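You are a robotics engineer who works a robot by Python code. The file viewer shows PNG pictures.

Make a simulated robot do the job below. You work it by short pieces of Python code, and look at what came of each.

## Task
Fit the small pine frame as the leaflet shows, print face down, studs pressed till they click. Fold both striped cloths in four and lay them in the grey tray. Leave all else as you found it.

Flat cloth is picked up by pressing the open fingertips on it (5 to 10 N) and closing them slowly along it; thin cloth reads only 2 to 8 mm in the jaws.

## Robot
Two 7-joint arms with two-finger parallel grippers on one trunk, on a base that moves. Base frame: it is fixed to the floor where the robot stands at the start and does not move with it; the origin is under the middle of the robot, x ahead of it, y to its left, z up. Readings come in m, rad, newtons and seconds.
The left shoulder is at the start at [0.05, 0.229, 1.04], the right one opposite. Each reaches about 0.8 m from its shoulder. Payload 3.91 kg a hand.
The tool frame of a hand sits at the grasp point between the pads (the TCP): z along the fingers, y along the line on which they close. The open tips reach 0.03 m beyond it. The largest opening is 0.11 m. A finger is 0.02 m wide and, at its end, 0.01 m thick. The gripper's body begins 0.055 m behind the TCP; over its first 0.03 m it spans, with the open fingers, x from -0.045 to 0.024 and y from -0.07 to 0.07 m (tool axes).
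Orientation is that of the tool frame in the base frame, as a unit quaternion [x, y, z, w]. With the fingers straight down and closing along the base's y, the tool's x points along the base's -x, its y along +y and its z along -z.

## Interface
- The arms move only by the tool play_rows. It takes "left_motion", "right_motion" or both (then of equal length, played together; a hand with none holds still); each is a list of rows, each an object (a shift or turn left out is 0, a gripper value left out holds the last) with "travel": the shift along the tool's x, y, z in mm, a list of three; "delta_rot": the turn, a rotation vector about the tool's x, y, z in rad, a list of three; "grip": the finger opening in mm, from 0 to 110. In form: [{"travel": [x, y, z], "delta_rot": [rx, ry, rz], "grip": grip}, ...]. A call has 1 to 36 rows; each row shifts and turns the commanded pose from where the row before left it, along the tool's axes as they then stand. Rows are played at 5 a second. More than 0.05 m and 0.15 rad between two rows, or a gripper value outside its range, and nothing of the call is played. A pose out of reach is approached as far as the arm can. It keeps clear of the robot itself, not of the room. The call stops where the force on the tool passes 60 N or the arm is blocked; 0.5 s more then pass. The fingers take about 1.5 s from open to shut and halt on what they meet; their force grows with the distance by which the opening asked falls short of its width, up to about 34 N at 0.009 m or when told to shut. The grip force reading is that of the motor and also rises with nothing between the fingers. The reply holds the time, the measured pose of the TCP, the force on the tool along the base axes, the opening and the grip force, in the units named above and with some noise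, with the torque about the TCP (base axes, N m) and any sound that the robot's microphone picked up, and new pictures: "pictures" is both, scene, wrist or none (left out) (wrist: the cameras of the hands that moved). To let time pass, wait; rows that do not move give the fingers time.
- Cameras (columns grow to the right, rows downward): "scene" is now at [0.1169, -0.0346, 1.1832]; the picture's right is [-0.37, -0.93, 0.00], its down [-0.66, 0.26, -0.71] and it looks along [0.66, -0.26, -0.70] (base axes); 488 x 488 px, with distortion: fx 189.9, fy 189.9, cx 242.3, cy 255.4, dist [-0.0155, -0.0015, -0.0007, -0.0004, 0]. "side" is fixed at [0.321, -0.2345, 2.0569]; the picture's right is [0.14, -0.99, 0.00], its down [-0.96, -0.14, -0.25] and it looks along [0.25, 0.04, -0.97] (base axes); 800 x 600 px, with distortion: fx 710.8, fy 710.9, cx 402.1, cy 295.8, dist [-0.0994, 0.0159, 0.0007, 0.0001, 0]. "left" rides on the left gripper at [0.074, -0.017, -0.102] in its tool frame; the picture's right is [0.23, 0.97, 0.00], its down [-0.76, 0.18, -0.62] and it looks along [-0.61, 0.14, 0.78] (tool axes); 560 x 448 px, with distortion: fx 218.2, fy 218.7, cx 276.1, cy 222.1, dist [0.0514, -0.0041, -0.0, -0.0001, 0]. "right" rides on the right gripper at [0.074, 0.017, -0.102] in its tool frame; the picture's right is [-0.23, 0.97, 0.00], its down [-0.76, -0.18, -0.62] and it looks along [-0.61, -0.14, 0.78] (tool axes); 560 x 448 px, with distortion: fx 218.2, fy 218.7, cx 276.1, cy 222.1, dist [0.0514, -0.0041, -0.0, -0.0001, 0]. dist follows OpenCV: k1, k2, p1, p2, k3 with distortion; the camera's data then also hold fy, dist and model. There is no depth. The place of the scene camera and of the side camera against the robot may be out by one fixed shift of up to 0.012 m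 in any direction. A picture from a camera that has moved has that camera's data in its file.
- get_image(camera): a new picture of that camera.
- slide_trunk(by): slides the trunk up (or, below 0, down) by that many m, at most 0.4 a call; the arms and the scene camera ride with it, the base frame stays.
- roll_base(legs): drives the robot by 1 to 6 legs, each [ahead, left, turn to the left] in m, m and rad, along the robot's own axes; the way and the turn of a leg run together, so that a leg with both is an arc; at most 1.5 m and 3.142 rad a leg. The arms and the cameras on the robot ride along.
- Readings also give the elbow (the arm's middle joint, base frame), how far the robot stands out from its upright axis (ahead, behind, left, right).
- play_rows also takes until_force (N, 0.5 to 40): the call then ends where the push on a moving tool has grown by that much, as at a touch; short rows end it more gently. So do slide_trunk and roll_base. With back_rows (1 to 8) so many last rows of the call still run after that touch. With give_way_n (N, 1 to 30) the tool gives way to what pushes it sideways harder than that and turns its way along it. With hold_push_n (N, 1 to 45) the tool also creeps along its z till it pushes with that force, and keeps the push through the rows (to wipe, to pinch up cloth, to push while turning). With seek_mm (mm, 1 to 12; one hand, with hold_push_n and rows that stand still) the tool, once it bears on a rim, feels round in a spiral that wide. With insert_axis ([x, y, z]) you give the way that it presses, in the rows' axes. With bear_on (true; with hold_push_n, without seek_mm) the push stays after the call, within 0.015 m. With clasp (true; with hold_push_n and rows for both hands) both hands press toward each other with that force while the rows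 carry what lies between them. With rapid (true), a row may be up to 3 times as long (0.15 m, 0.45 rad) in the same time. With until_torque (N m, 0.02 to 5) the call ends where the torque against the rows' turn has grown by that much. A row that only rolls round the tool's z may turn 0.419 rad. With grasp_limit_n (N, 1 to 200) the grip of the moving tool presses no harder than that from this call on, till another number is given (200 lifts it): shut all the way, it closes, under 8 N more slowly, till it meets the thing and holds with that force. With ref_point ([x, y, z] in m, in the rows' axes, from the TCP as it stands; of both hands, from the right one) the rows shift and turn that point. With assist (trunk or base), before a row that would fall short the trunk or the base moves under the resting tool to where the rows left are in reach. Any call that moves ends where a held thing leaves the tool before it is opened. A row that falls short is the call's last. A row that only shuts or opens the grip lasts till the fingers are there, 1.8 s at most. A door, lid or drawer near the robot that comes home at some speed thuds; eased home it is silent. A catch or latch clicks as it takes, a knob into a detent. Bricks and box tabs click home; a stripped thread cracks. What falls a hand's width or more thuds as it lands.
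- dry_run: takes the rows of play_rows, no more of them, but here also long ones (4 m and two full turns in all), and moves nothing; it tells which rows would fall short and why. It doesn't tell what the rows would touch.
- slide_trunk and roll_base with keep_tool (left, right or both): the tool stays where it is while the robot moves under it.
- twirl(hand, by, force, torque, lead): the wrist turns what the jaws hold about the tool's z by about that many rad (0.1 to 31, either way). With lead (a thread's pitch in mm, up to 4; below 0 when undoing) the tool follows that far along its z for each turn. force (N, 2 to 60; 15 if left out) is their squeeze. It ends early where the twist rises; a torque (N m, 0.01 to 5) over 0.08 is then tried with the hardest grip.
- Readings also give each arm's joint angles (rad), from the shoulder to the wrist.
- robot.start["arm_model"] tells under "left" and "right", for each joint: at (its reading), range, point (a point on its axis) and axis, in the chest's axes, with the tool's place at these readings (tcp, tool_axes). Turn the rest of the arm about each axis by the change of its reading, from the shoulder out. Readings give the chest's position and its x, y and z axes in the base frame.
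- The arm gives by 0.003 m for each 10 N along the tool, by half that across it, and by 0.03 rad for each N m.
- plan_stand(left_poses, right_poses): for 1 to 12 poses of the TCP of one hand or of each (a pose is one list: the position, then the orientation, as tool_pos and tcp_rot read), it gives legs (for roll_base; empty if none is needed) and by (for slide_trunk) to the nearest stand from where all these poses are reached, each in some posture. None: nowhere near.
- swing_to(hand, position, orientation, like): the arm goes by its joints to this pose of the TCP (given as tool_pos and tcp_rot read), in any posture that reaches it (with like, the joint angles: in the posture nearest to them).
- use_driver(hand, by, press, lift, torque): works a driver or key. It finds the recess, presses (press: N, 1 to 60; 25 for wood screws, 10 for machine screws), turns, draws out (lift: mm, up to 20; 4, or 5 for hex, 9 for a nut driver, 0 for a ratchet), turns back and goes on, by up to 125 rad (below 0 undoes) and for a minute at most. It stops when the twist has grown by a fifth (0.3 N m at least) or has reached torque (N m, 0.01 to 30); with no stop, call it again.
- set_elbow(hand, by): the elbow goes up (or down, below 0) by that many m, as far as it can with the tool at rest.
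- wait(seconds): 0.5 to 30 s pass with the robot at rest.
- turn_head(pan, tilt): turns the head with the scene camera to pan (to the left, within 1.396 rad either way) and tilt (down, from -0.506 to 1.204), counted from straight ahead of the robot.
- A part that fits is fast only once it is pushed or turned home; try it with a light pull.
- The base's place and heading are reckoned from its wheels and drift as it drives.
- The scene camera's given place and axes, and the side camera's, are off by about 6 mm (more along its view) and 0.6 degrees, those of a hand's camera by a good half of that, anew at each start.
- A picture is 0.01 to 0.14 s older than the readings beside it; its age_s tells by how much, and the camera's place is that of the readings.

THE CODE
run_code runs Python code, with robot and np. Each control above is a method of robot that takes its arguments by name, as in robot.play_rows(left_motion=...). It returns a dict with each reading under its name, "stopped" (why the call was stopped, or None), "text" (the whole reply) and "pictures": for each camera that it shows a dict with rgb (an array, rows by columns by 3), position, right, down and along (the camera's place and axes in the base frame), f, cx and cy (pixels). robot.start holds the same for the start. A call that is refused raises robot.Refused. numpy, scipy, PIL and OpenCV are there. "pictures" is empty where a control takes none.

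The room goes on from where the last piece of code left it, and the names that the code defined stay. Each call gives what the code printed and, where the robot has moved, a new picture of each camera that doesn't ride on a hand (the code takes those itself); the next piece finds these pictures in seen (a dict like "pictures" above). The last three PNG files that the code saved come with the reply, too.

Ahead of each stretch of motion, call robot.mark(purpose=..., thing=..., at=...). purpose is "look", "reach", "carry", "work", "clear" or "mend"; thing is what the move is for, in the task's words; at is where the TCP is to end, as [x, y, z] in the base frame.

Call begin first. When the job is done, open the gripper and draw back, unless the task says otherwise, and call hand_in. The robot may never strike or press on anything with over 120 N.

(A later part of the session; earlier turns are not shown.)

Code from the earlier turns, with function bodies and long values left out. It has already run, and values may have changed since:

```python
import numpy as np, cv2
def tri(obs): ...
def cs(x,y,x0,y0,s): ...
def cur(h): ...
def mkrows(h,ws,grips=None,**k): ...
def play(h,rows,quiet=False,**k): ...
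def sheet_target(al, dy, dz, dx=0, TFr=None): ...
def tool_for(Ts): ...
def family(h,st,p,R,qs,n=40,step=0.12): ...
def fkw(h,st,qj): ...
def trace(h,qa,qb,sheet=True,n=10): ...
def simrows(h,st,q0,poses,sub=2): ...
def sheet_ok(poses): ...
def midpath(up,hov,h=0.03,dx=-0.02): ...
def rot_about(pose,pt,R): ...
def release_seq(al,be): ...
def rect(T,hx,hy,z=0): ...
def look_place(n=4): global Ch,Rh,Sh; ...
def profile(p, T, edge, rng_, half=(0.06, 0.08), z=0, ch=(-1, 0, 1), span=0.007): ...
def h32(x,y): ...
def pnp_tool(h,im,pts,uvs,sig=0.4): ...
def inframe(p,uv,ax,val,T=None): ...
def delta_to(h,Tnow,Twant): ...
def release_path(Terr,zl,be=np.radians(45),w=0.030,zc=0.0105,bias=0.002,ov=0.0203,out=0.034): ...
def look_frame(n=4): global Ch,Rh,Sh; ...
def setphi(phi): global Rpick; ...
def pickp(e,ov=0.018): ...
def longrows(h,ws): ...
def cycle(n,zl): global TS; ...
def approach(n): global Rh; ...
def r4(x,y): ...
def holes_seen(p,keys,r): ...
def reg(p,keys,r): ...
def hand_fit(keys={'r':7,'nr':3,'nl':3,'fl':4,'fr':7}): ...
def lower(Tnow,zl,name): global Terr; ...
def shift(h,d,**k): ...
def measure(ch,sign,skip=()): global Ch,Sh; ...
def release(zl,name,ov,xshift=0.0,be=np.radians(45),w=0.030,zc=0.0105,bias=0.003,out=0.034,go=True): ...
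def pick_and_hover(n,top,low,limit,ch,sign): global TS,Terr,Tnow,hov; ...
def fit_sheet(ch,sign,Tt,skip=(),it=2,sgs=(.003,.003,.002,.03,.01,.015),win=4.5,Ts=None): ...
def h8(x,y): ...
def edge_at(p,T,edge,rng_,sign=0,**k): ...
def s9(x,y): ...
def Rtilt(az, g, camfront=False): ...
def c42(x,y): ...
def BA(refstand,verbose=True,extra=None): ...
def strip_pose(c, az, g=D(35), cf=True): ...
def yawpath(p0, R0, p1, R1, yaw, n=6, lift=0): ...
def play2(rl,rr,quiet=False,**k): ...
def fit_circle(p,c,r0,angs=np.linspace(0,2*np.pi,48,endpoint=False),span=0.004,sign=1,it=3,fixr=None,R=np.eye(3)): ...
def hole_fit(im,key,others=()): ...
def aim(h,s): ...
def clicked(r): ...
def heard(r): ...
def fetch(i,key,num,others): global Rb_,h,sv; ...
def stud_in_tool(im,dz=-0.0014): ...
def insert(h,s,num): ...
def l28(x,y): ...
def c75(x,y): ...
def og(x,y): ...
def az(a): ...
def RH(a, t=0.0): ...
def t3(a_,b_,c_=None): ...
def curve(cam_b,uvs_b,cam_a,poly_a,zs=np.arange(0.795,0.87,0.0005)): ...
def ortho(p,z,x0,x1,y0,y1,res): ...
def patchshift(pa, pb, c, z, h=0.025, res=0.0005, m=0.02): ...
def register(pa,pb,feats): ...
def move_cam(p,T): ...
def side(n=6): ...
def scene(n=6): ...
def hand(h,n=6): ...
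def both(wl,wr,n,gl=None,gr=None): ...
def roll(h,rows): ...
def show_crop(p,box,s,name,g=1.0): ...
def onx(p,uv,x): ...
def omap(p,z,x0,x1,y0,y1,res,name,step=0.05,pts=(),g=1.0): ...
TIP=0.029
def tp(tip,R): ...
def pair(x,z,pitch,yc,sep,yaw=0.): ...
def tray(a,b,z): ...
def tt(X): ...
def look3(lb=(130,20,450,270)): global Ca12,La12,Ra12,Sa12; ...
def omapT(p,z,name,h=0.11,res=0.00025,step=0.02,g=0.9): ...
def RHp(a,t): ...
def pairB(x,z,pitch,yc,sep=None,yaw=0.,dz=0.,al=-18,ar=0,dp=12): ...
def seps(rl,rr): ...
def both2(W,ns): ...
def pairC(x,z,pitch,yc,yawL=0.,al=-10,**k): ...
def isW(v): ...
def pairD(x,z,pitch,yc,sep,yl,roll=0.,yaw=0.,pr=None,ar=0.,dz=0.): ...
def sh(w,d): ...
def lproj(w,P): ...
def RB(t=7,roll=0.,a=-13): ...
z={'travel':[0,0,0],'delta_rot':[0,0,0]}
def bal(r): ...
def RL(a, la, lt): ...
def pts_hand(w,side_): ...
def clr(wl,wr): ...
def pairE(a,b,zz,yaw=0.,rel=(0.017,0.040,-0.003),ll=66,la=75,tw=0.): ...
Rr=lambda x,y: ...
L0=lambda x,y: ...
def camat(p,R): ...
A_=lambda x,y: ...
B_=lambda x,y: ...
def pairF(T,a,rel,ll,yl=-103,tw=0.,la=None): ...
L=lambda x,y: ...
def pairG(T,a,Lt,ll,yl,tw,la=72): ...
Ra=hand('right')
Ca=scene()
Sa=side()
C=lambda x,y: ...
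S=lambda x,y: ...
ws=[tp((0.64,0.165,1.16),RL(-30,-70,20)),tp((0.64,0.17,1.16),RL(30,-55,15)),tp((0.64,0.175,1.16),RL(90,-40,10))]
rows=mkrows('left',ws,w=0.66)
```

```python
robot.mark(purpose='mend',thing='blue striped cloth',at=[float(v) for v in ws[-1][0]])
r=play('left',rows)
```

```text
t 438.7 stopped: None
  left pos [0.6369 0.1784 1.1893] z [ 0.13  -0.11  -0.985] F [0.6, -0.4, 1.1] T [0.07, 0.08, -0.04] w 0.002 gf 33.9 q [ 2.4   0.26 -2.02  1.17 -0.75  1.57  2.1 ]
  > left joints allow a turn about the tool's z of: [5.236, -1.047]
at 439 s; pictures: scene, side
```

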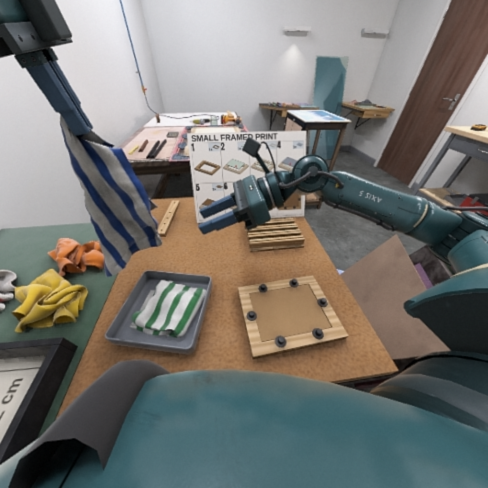

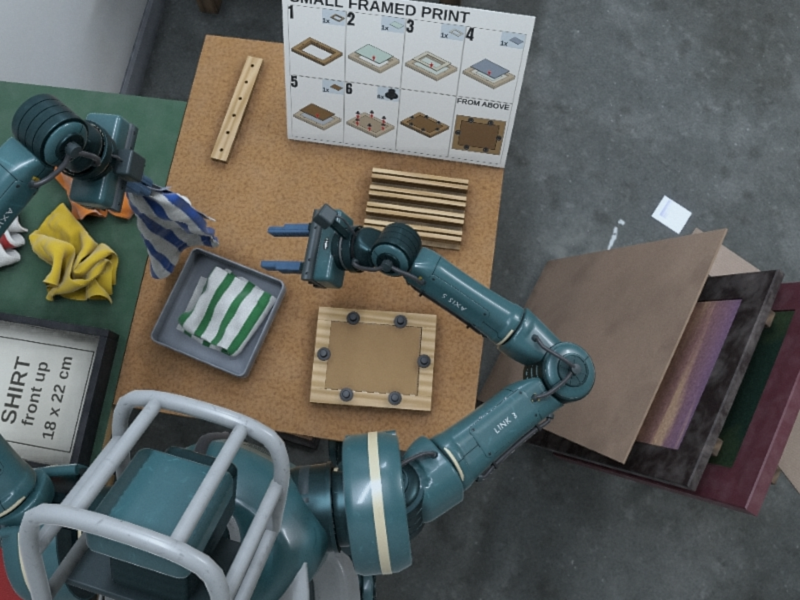

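```python
La=hand('left');Ra=hand('right');Ca=scene();Sa=side()
show_crop(Sa,(80,130,290,300),5,'a.png',0.9)
show_crop(Ra,(140,0,380,220),5,'b.png',0.8)
show_crop(Ca,(40,100,220,280),6,'c.png',0.6)
```

```text
at 440 s; pictures: a.png, b.png, c.png
```

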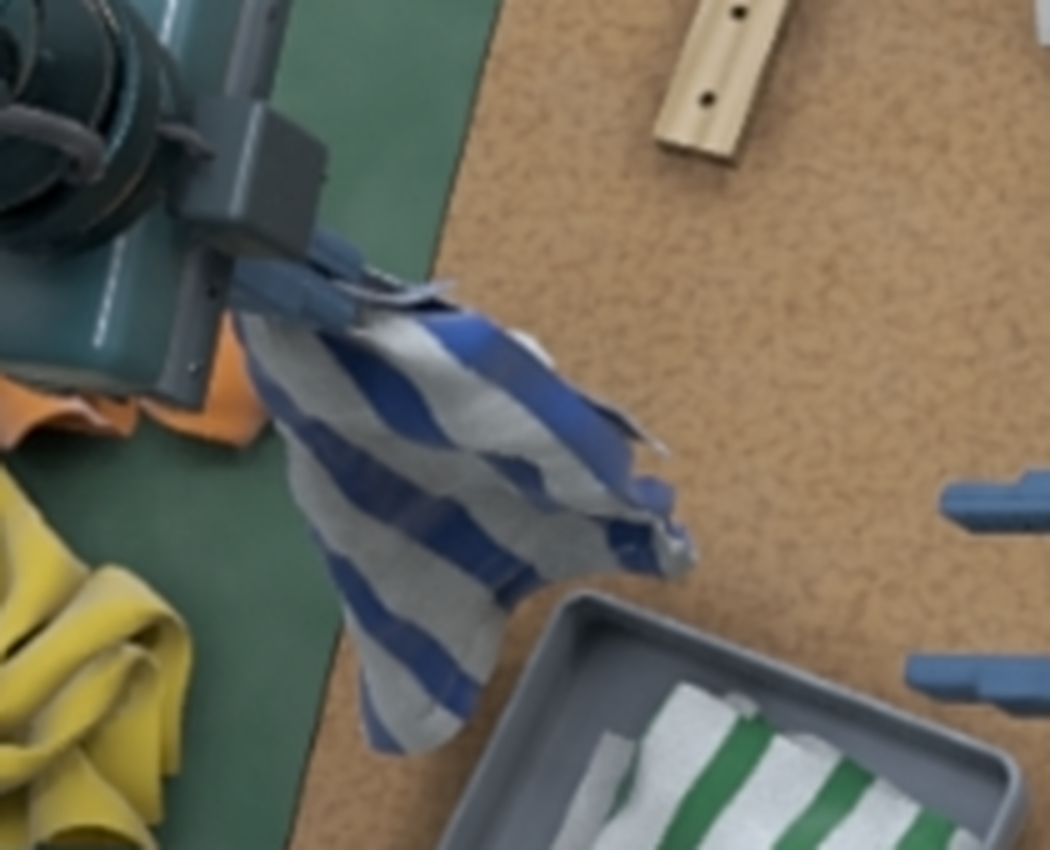

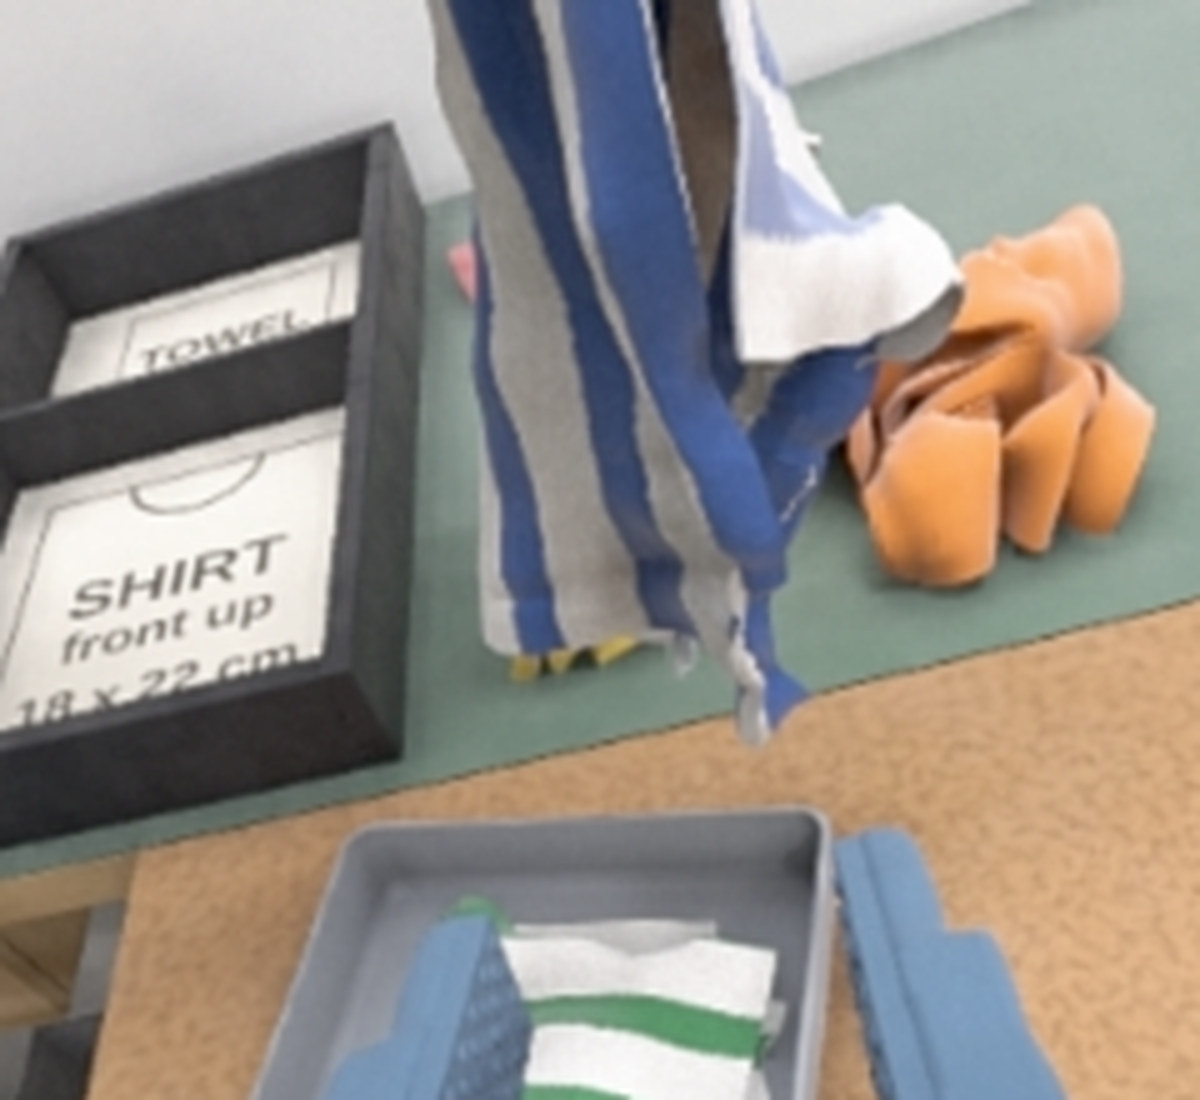

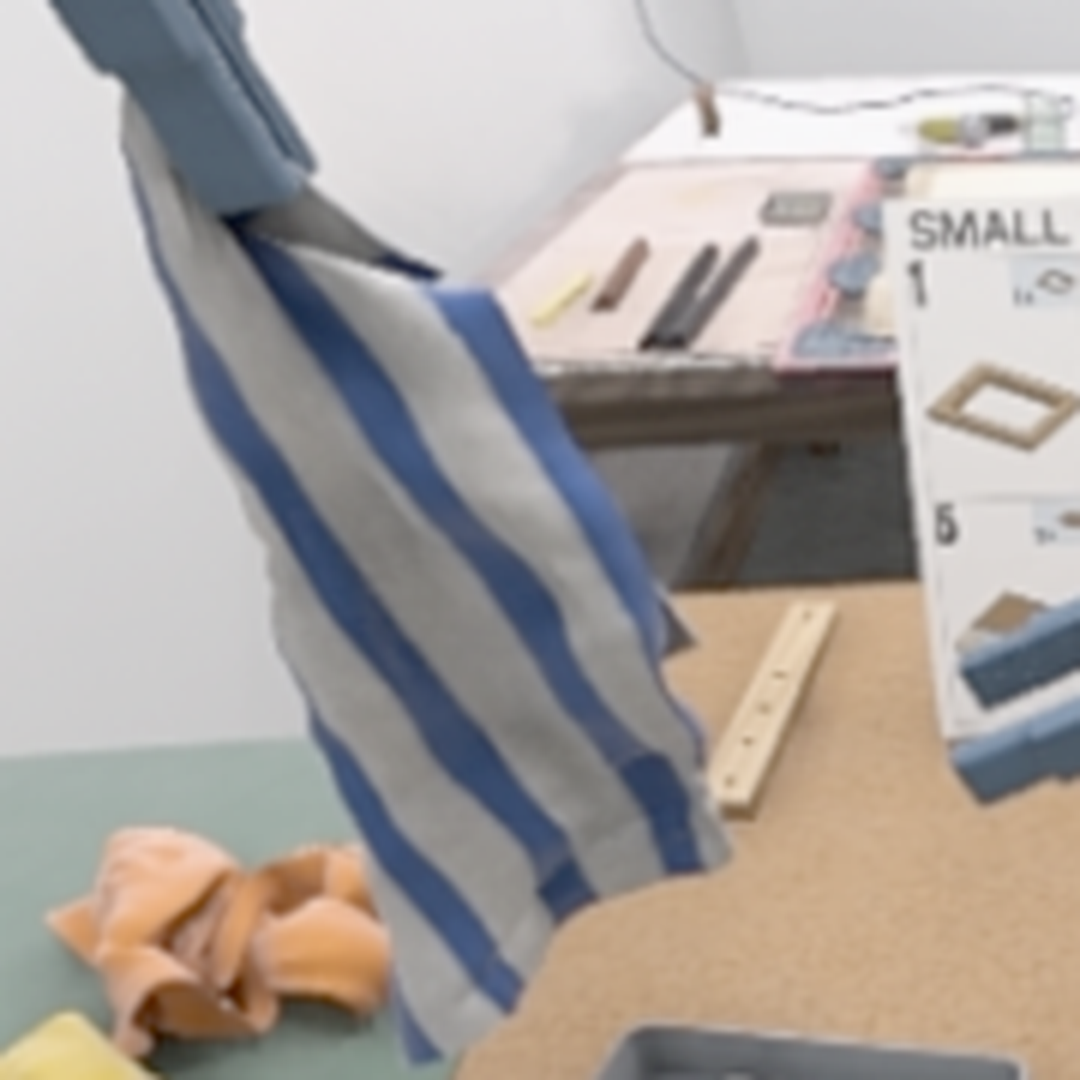

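```python
C=lambda x,y:(Ca,cs(x,y,40,100,6)); S=lambda x,y:(Sa,cs(x,y,80,130,5)); Rr=lambda x,y:(Ra,cs(x,y,140,0,5))
P={}
for n,o in (('E',[C(695,645),S(667,453),Rr(744,362)]),('s1 edge lo',[C(668,602),S(628,415),Rr(733,238)]),('hem7 a',[C(495,290),S(475,312)]),('B',[S(668,485),Rr(805,697)]),('Bw',[C(730,858),S(692,562),Rr(762,742)]),('edge tip',[C(440,273),S(455,286)])):
    X,e=tri(o); P[n]=X; print(n,X.round(3),e)
show_crop(Ra,(240,0,360,110),9,'b.png',0.8)
show_crop(La,(200,100,400,280),5,'a.png',0.8)
show_crop(Sa,(150,175,230,255),12,'c.png',0.8)
```

```text
E [0.65  0.111 1.022] [np.float64(1.1), np.float64(1.4), np.float64(2.4)]
s1 edge lo [0.653 0.118 1.036] [np.float64(2.2), np.float64(4.5), np.float64(5.1)]
hem7 a [0.65  0.134 1.132] [np.float64(4.0), np.float64(4.0)]
B [0.658 0.132 0.942] [np.float64(7.9), np.float64(7.9)]
Bw [0.641 0.123 0.938] [np.float64(0.4), np.float64(1.2), np.float64(1.5)]
edge tip [0.655 0.144 1.134] [np.float64(0.2), np.float64(0.2)]
at 440 s; pictures: b.png, a.png, c.png
```

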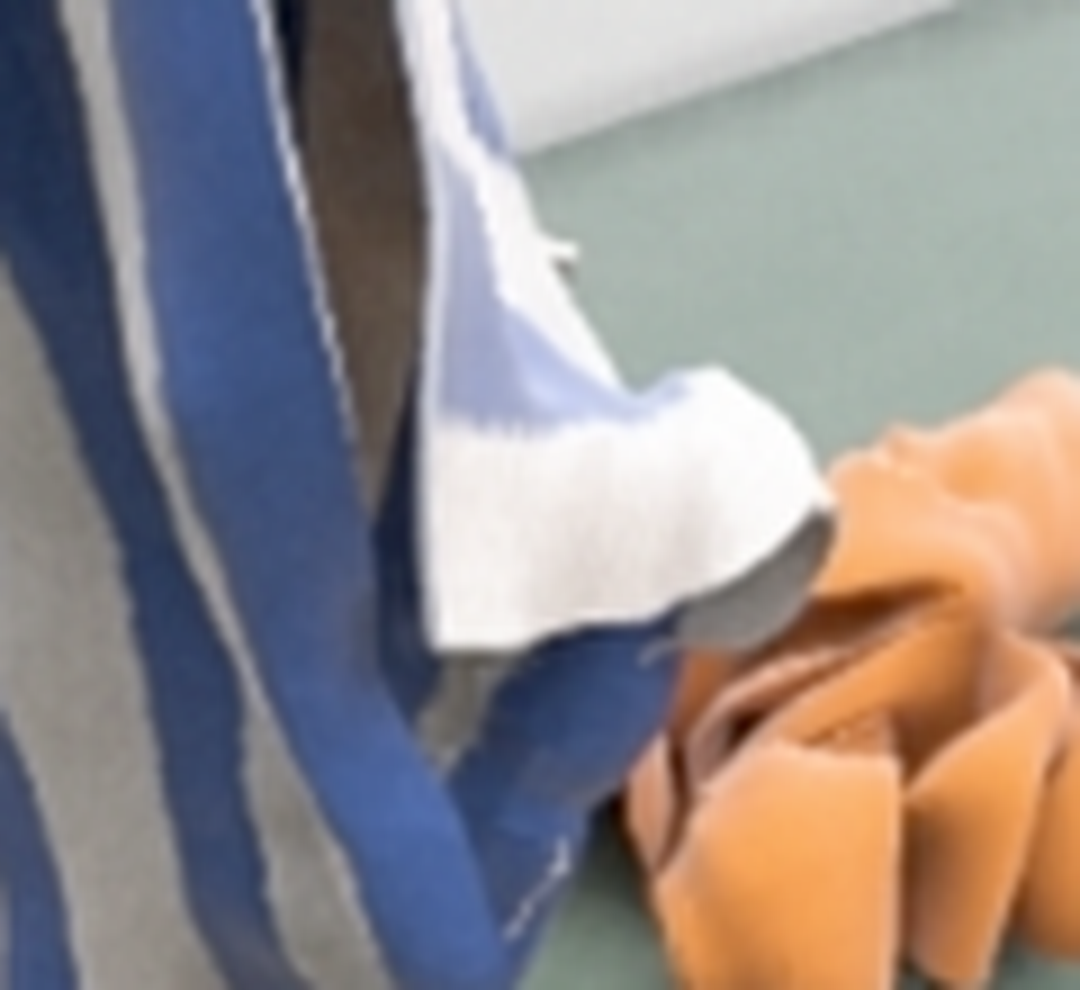

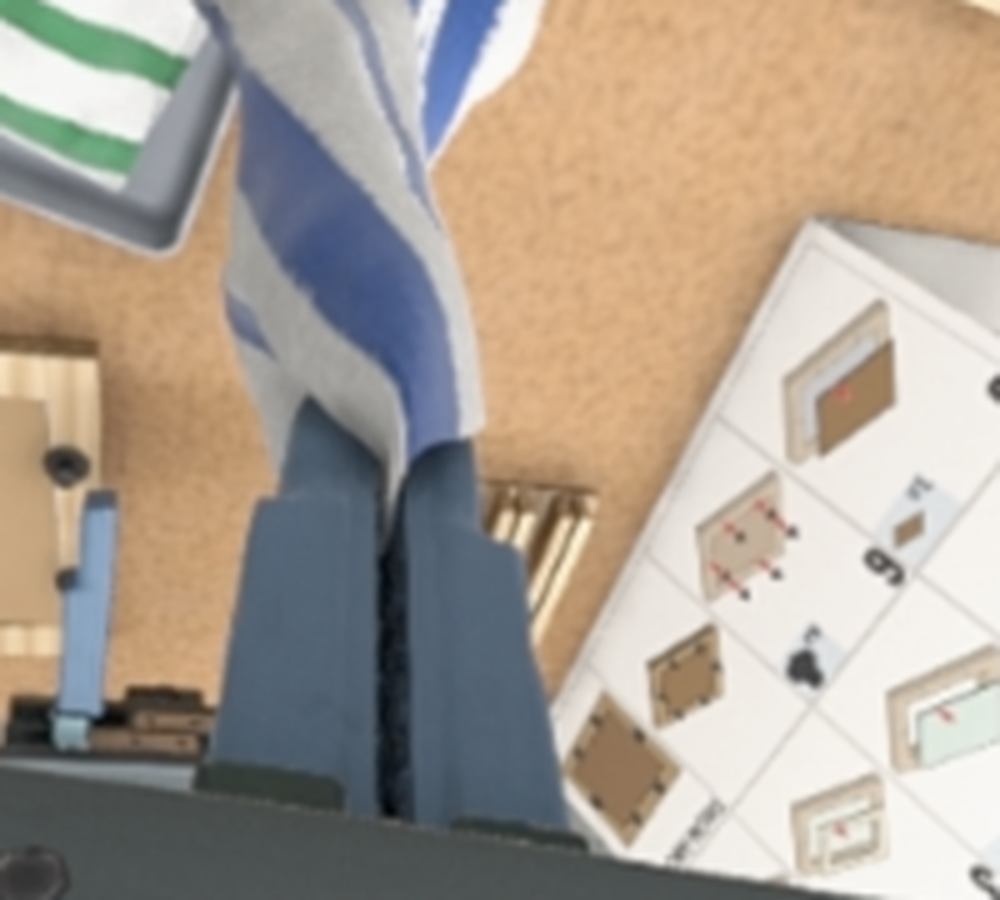

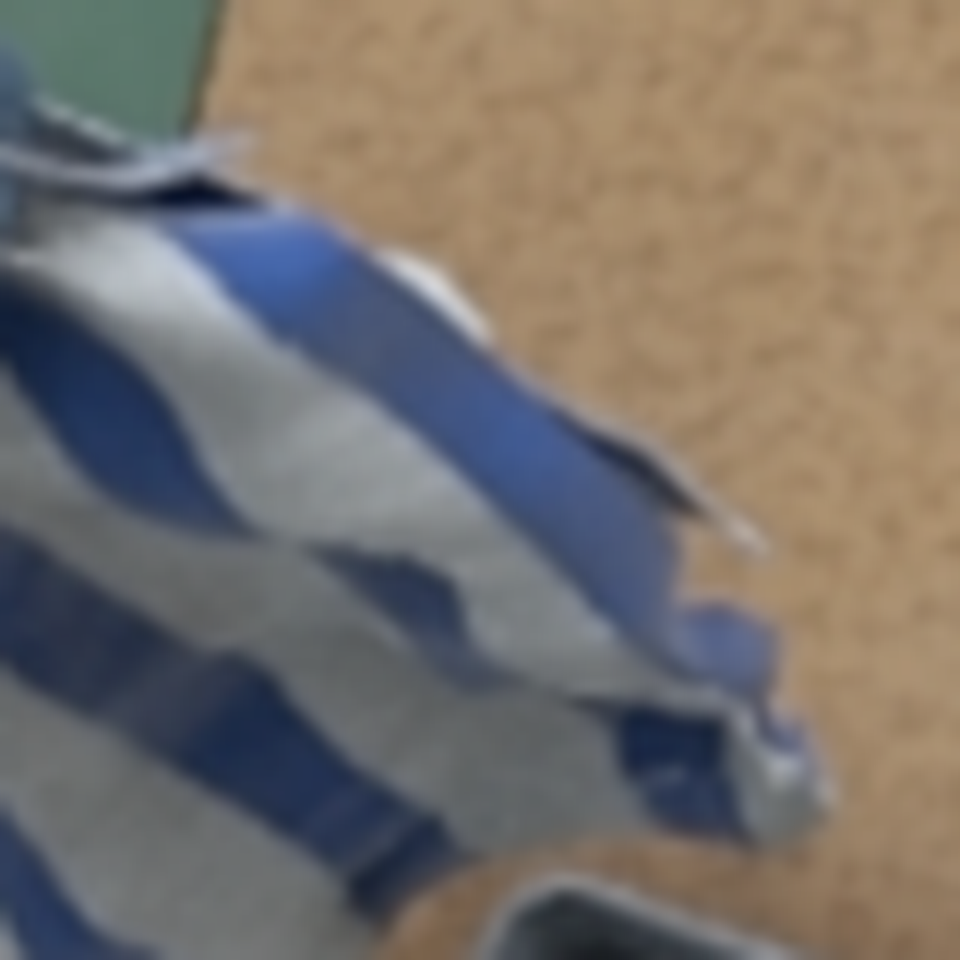

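```python
E=P['E']; Rg=RH(58,76)
ed=np.array([0.17,0.45,0.88]); ed/=np.linalg.norm(ed); hd=np.array([0.5,0.68,-0.5]); hd/=np.linalg.norm(hd)
G=E+0.017*ed+0.026*hd; print(G, Rg[:,1])
pre=G-0.04*Rg[:,2]
ws=[tp(pre-0.025*Rg[:,2],RH(66,74)),tp(pre,Rg)]
rows=mkrows('right',ws,grips=[32,26],v=0.12)
t=robot.dry_run(right_motion=rows)['text']; print(t)
if 'every row' in t:
    robot.mark(purpose='mend',thing='blue striped cloth',at=[float(v) for v in tp(G,Rg)[0]])
    r=play('right',rows)
    Ra=hand('right');Ca=scene();Sa=side()
    show_crop(Ra,(180,40,380,240),5,'b.png',0.9)
    show_crop(Sa,(150,175,270,275),8,'a.png',0.8)
    show_crop(Ca,(110,160,210,260),9,'c.png',0.6)
```

```text
[0.6659 0.1366 1.0235] [ 0.848  -0.5299  0.    ]
every row is in reach
t 442.1 stopped: None
  right pos [0.6302 0.0792 1.0406] z [ 0.516  0.824 -0.235] F [1.1, 0.2, -0.1] T [0.02, 0.04, 0.13] w 0.0248 gf 0.1 q [ 1.02  0.73 -1.    2.29 -2.63  0.9   0.8 ]
  > right joints allow a turn about the tool's z of: [3.142, -4.363]
at 442 s; pictures: scene, side, b.png, a.png, c.png
```

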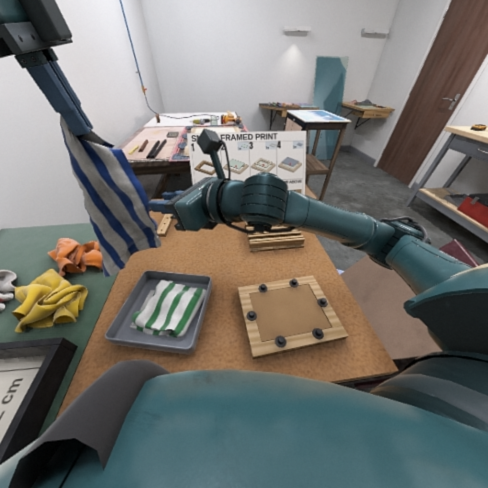

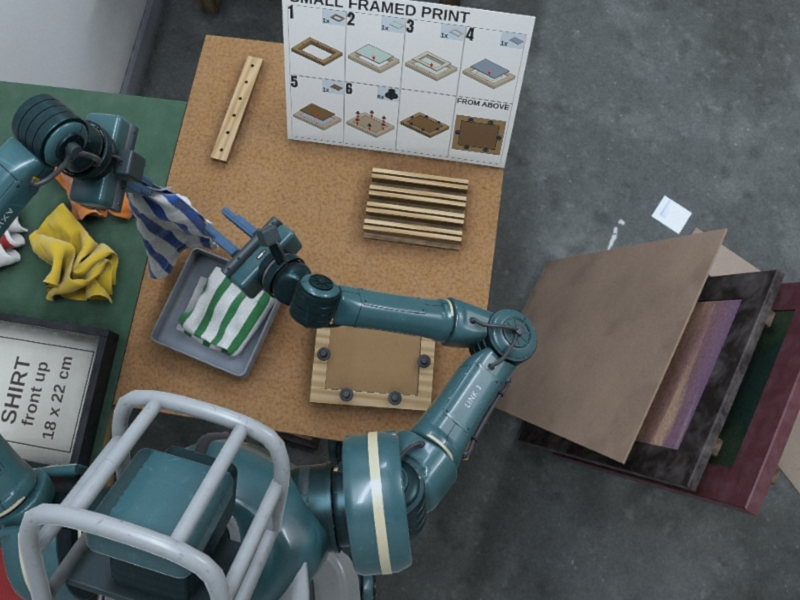

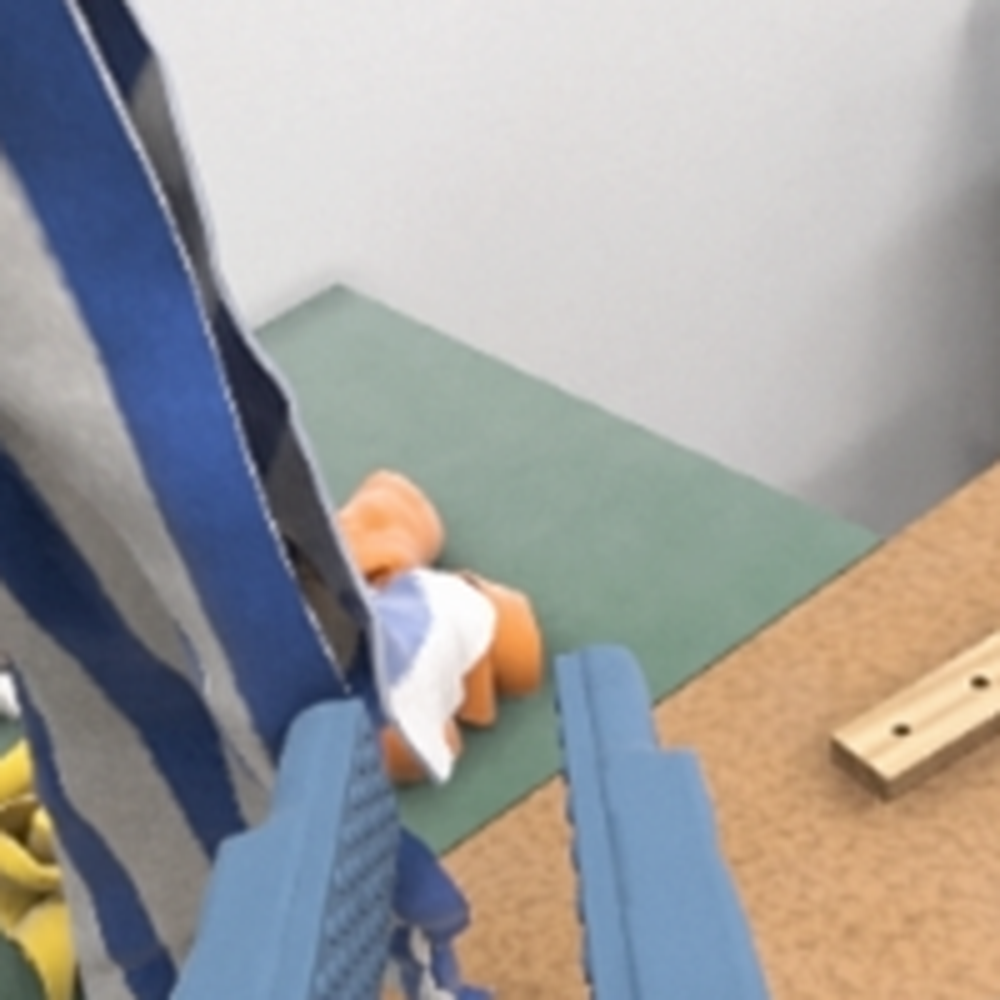

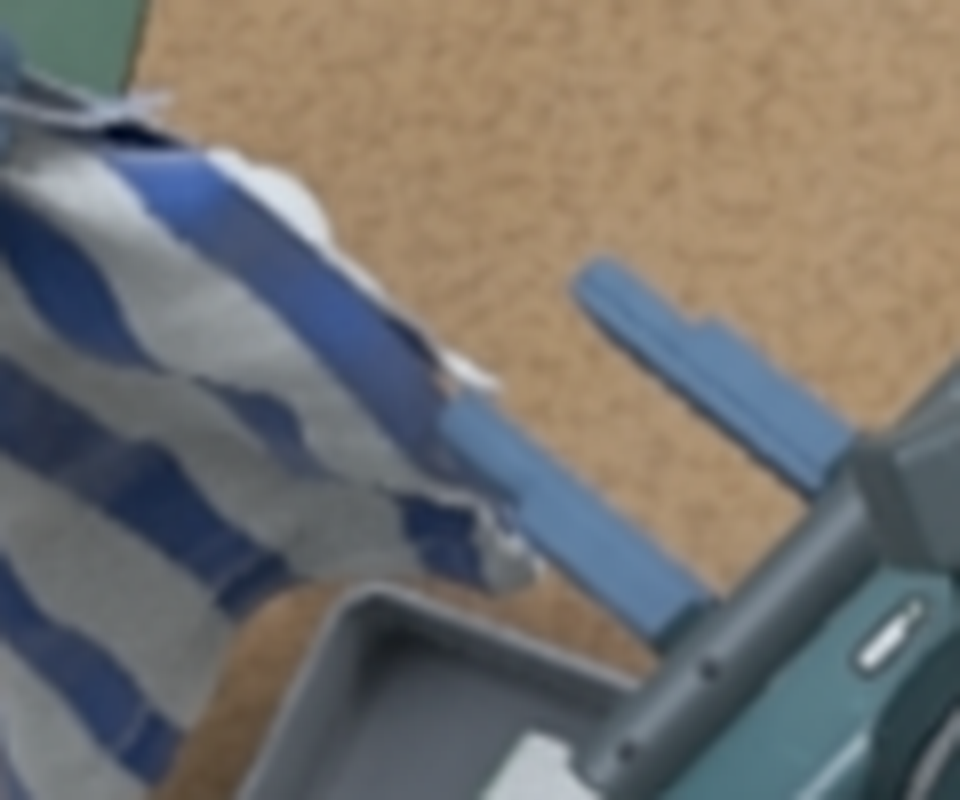

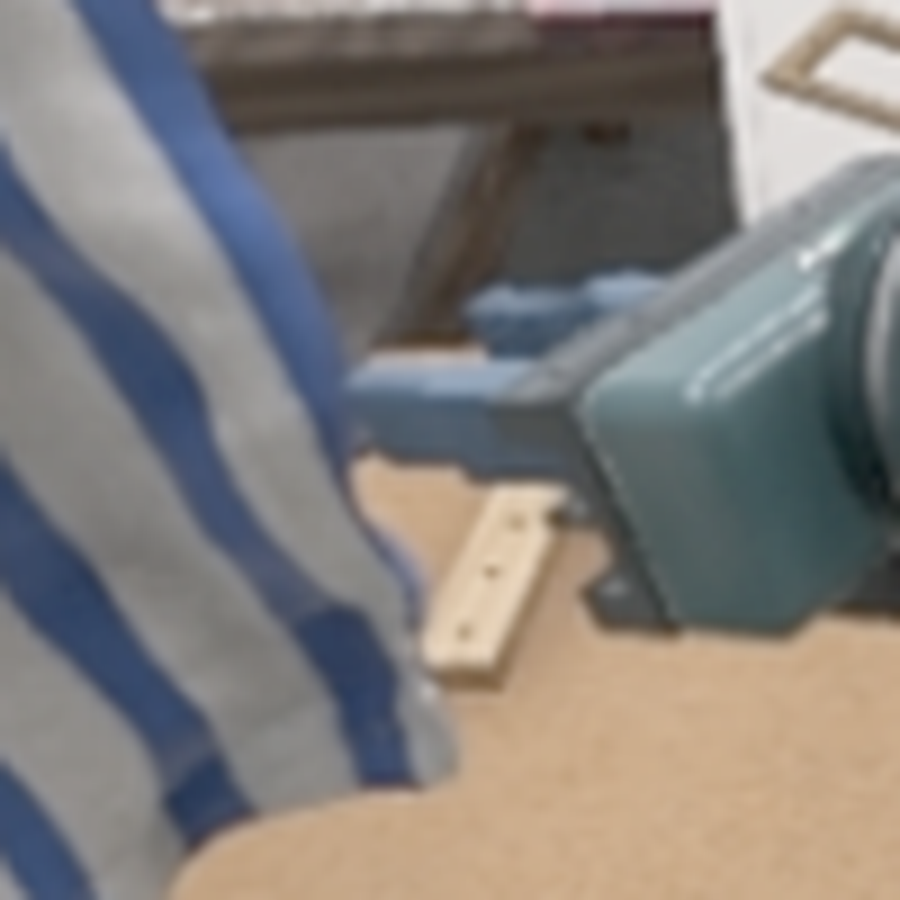

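```python
p,R=cur('right')
S=lambda x,y:(Sa,cs(x,y,150,175,8)); Rr=lambda x,y:(Ra,cs(x,y,180,40,5))
X,e=tri([S(499,385),Rr(444,780)]); print('E',X.round(3),e,((X-p)@R*1000).round(1)); E2=X
X,e=tri([S(442,355),Rr(388,700)]); print('edge s1',X.round(3),e,((X-p)@R*1000).round(1))
for uv in ((345,690),(300,585),(240,430)):
    best=[]
    for s in np.linspace(0,1,41):
        q=np.array([210,150])*(1-s)+np.array([440,375])*s
        X,e=tri([S(*q),Rr(*uv)]); best.append((e[0],tuple(((X-p)@R*1000).round(0)),tuple(X.round(3))))
    print(uv,min(best))
```

```text
E [0.644 0.112 1.023] [np.float64(2.2), np.float64(2.2)] [-9.2 -5.4 38.6]
edge s1 [0.644 0.12  1.035] [np.float64(2.9), np.float64(2.9)] [  4.3 -10.1  42.2]
(345, 690) (np.float64(2.8), (np.float64(11.0), np.float64(-14.0), np.float64(34.0)), (np.float64(0.637), np.float64(0.116), np.float64(1.044)))
(300, 585) (np.float64(0.5), (np.float64(30.0), np.float64(-14.0), np.float64(20.0)), (np.float64(0.633), np.float64(0.109), np.float64(1.065)))
(240, 430) (np.float64(0.2), (np.float64(48.0), np.float64(-15.0), np.float64(19.0)), (np.float64(0.634), np.float64(0.112), np.float64(1.083)))
at 442 s; pictures: none, as the robot has not moved
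```

```python
p,R=cur('right')
ws=[(p+R@[-0.011,0.0,0.004],R),(p+R@[-0.011,0.0,0.015],R),(p+R@[-0.008,0.009,0.024],R),(p+R@[-0.004,0.013,0.035],R)]
rows=mkrows('right',ws,v=0.04,blend=0.003)
r=play('right',rows)
Ra=hand('right');Ca=scene();Sa=side()
show_crop(Ra,(200,90,360,250),6,'b.png',0.9)
show_crop(Sa,(150,165,270,265),8,'a.png',0.8)
```

```text
t 444.1 stopped: None
  right pos [0.6595 0.1006 1.0285] z [ 0.518  0.822 -0.237] F [0.2, 0.1, 0.1] T [0.0, 0.01, 0.04] w 0.0248 gf 0.0 q [ 1.02  0.66 -1.02  2.15 -2.63  0.84  0.75]
  > right joints allow a turn about the tool's z of: [3.142, -4.363]
at 445 s; pictures: scene, side, b.png, a.png
```

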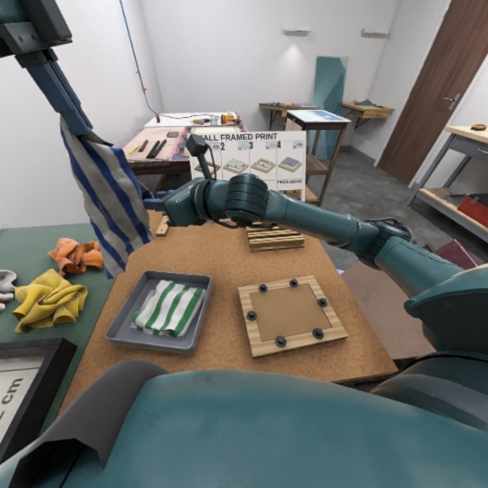

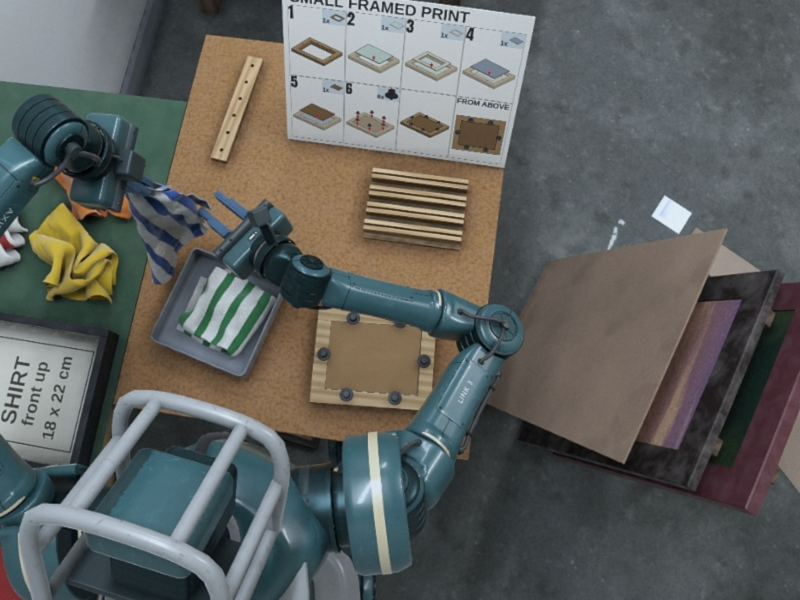

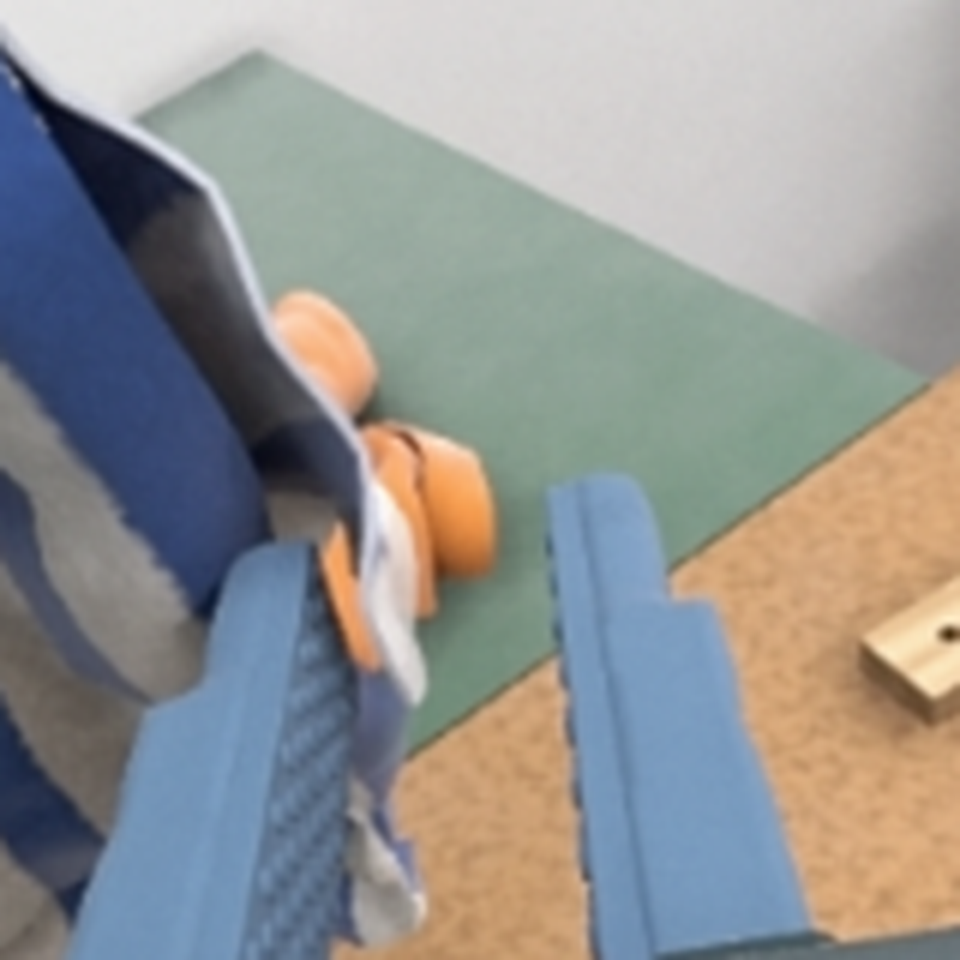

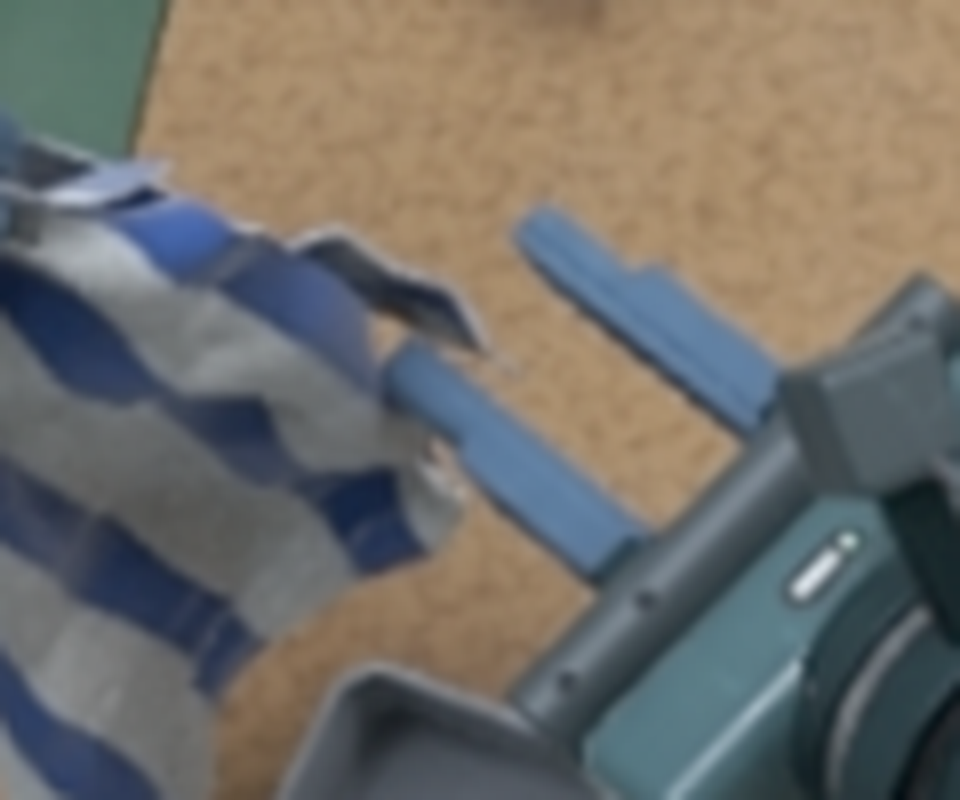

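```python
Ra=hand('right');Sa=side()
show_crop(Ra,(230,140,310,240),10,'b.png',1.1)
show_crop(Sa,(180,180,240,230),16,'a.png',0.9)
p,R=cur('right')
S=lambda x,y:(Sa,cs(x,y,150,165,8)); Rr=lambda x,y:(Ra,cs(x,y,200,90,6))
for n,o in (('E',[S(520,372),Rr(415,702)]),('s1 lo',[S(487,350),Rr(368,575)]),('s1 hi',[S(455,295),Rr(358,440)])):
    X,e=tri(o); print(n,X.round(3),e,((X-p)@R*1000).round(1))
```

```text
E [0.663 0.111 1.025] [np.float64(2.3), np.float64(2.3)] [-0.9 -2.8 11.1]
s1 lo [0.662 0.113 1.041] [np.float64(0.9), np.float64(0.9)] [15.1 -4.4  8.8]
s1 hi [0.668 0.118 1.051] [np.float64(1.3), np.float64(1.3)] [26.8 -2.1 13.8]
at 445 s; pictures: b.png, a.png
```

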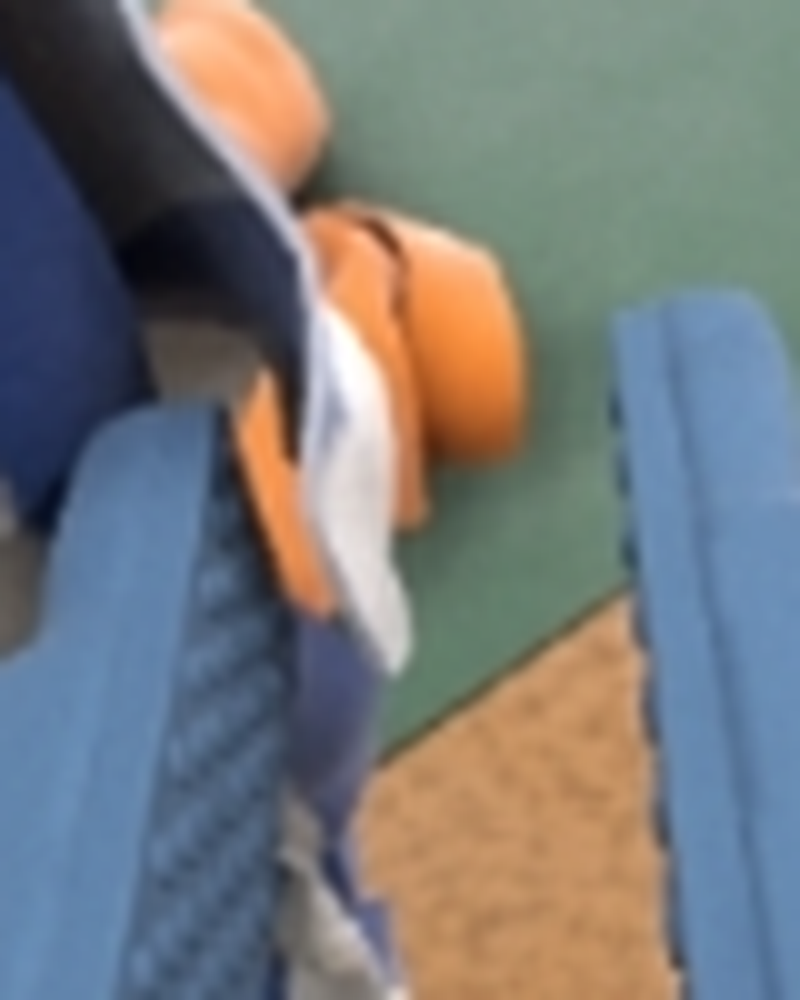

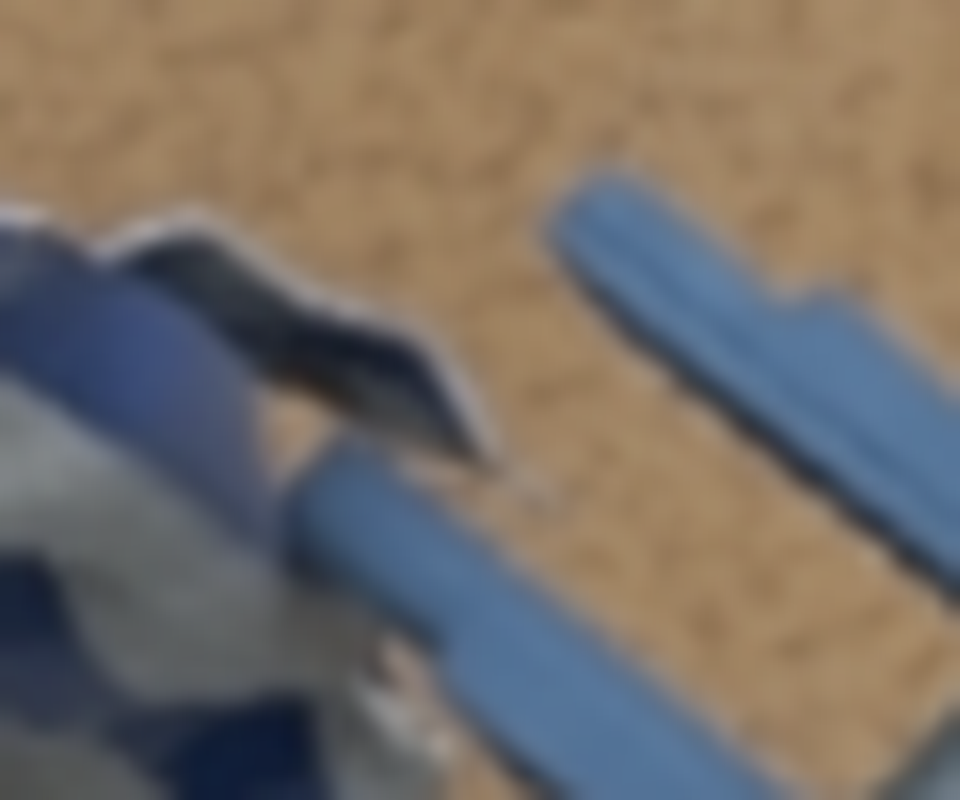

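```python
p,R=cur('right')
rows=mkrows('right',[(p+R@[0.008,-0.002,0.005],R)],n=3)
for row,g in zip(rows,(22,16,10)): row['grip']=float(g)
rows+=[dict(z,grip=0.),dict(z)]
r=play('right',rows)
Ra=hand('right');Sa=side()
show_crop(Ra,(200,90,360,250),6,'b.png',0.9)
show_crop(Sa,(150,165,270,265),8,'a.png',0.8)
W=[(tp((0.645,0.19,1.15),RL(30,-55,12)),tp((0.665,0.10,1.05),RH(68,62))),
   (tp((0.65,0.215,1.135),RL(-30,-70,12)),tp((0.662,0.075,1.085),RH(80,45))),
   (tp((0.66,0.235,1.115),RH(-90,12)),tp((0.66,0.052,1.115),RH(90,27)))]
rl,rr=both2(W,[8,8,9])
for w in W: print(clr(*w), np.linalg.norm((w[0][0]+TIP*w[0][1][:,2])-(w[1][0]+TIP*w[1][1][:,2])))
print(max(np.linalg.norm(a['delta_rot']) for a in rl),robot.dry_run(left_motion=rl,right_motion=rr)['text'])
```

```text
t 451.1 stopped: None
  right pos [0.6609 0.1078 1.0347] z [ 0.516  0.823 -0.237] F [0.4, 0.3, 0.0] T [0.0, 0.02, 0.05] w 0.002 gf 10.6 q [ 1.05  0.64 -1.04  2.13 -2.63  0.84  0.76]
  > right joints allow a turn about the tool's z of: [3.142, -4.363]
(np.float64(0.101), array([-0.045,  0.07 , -0.055]), array([ 0.092, -0.001, -0.095])) 0.13601470508735433
(np.float64(0.111), array([ 0.024,  0.07 , -0.055]), array([ 0.092, -0.001, -0.095])) 0.1491442255000173
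(np.float64(0.094), array([ 0.092, -0.035, -0.095]), array([ 0.092,  0.035, -0.095])) 0.183
0.13071696581193154 every row is in reach
at 451 s; pictures: scene, side, b.png, a.png
```

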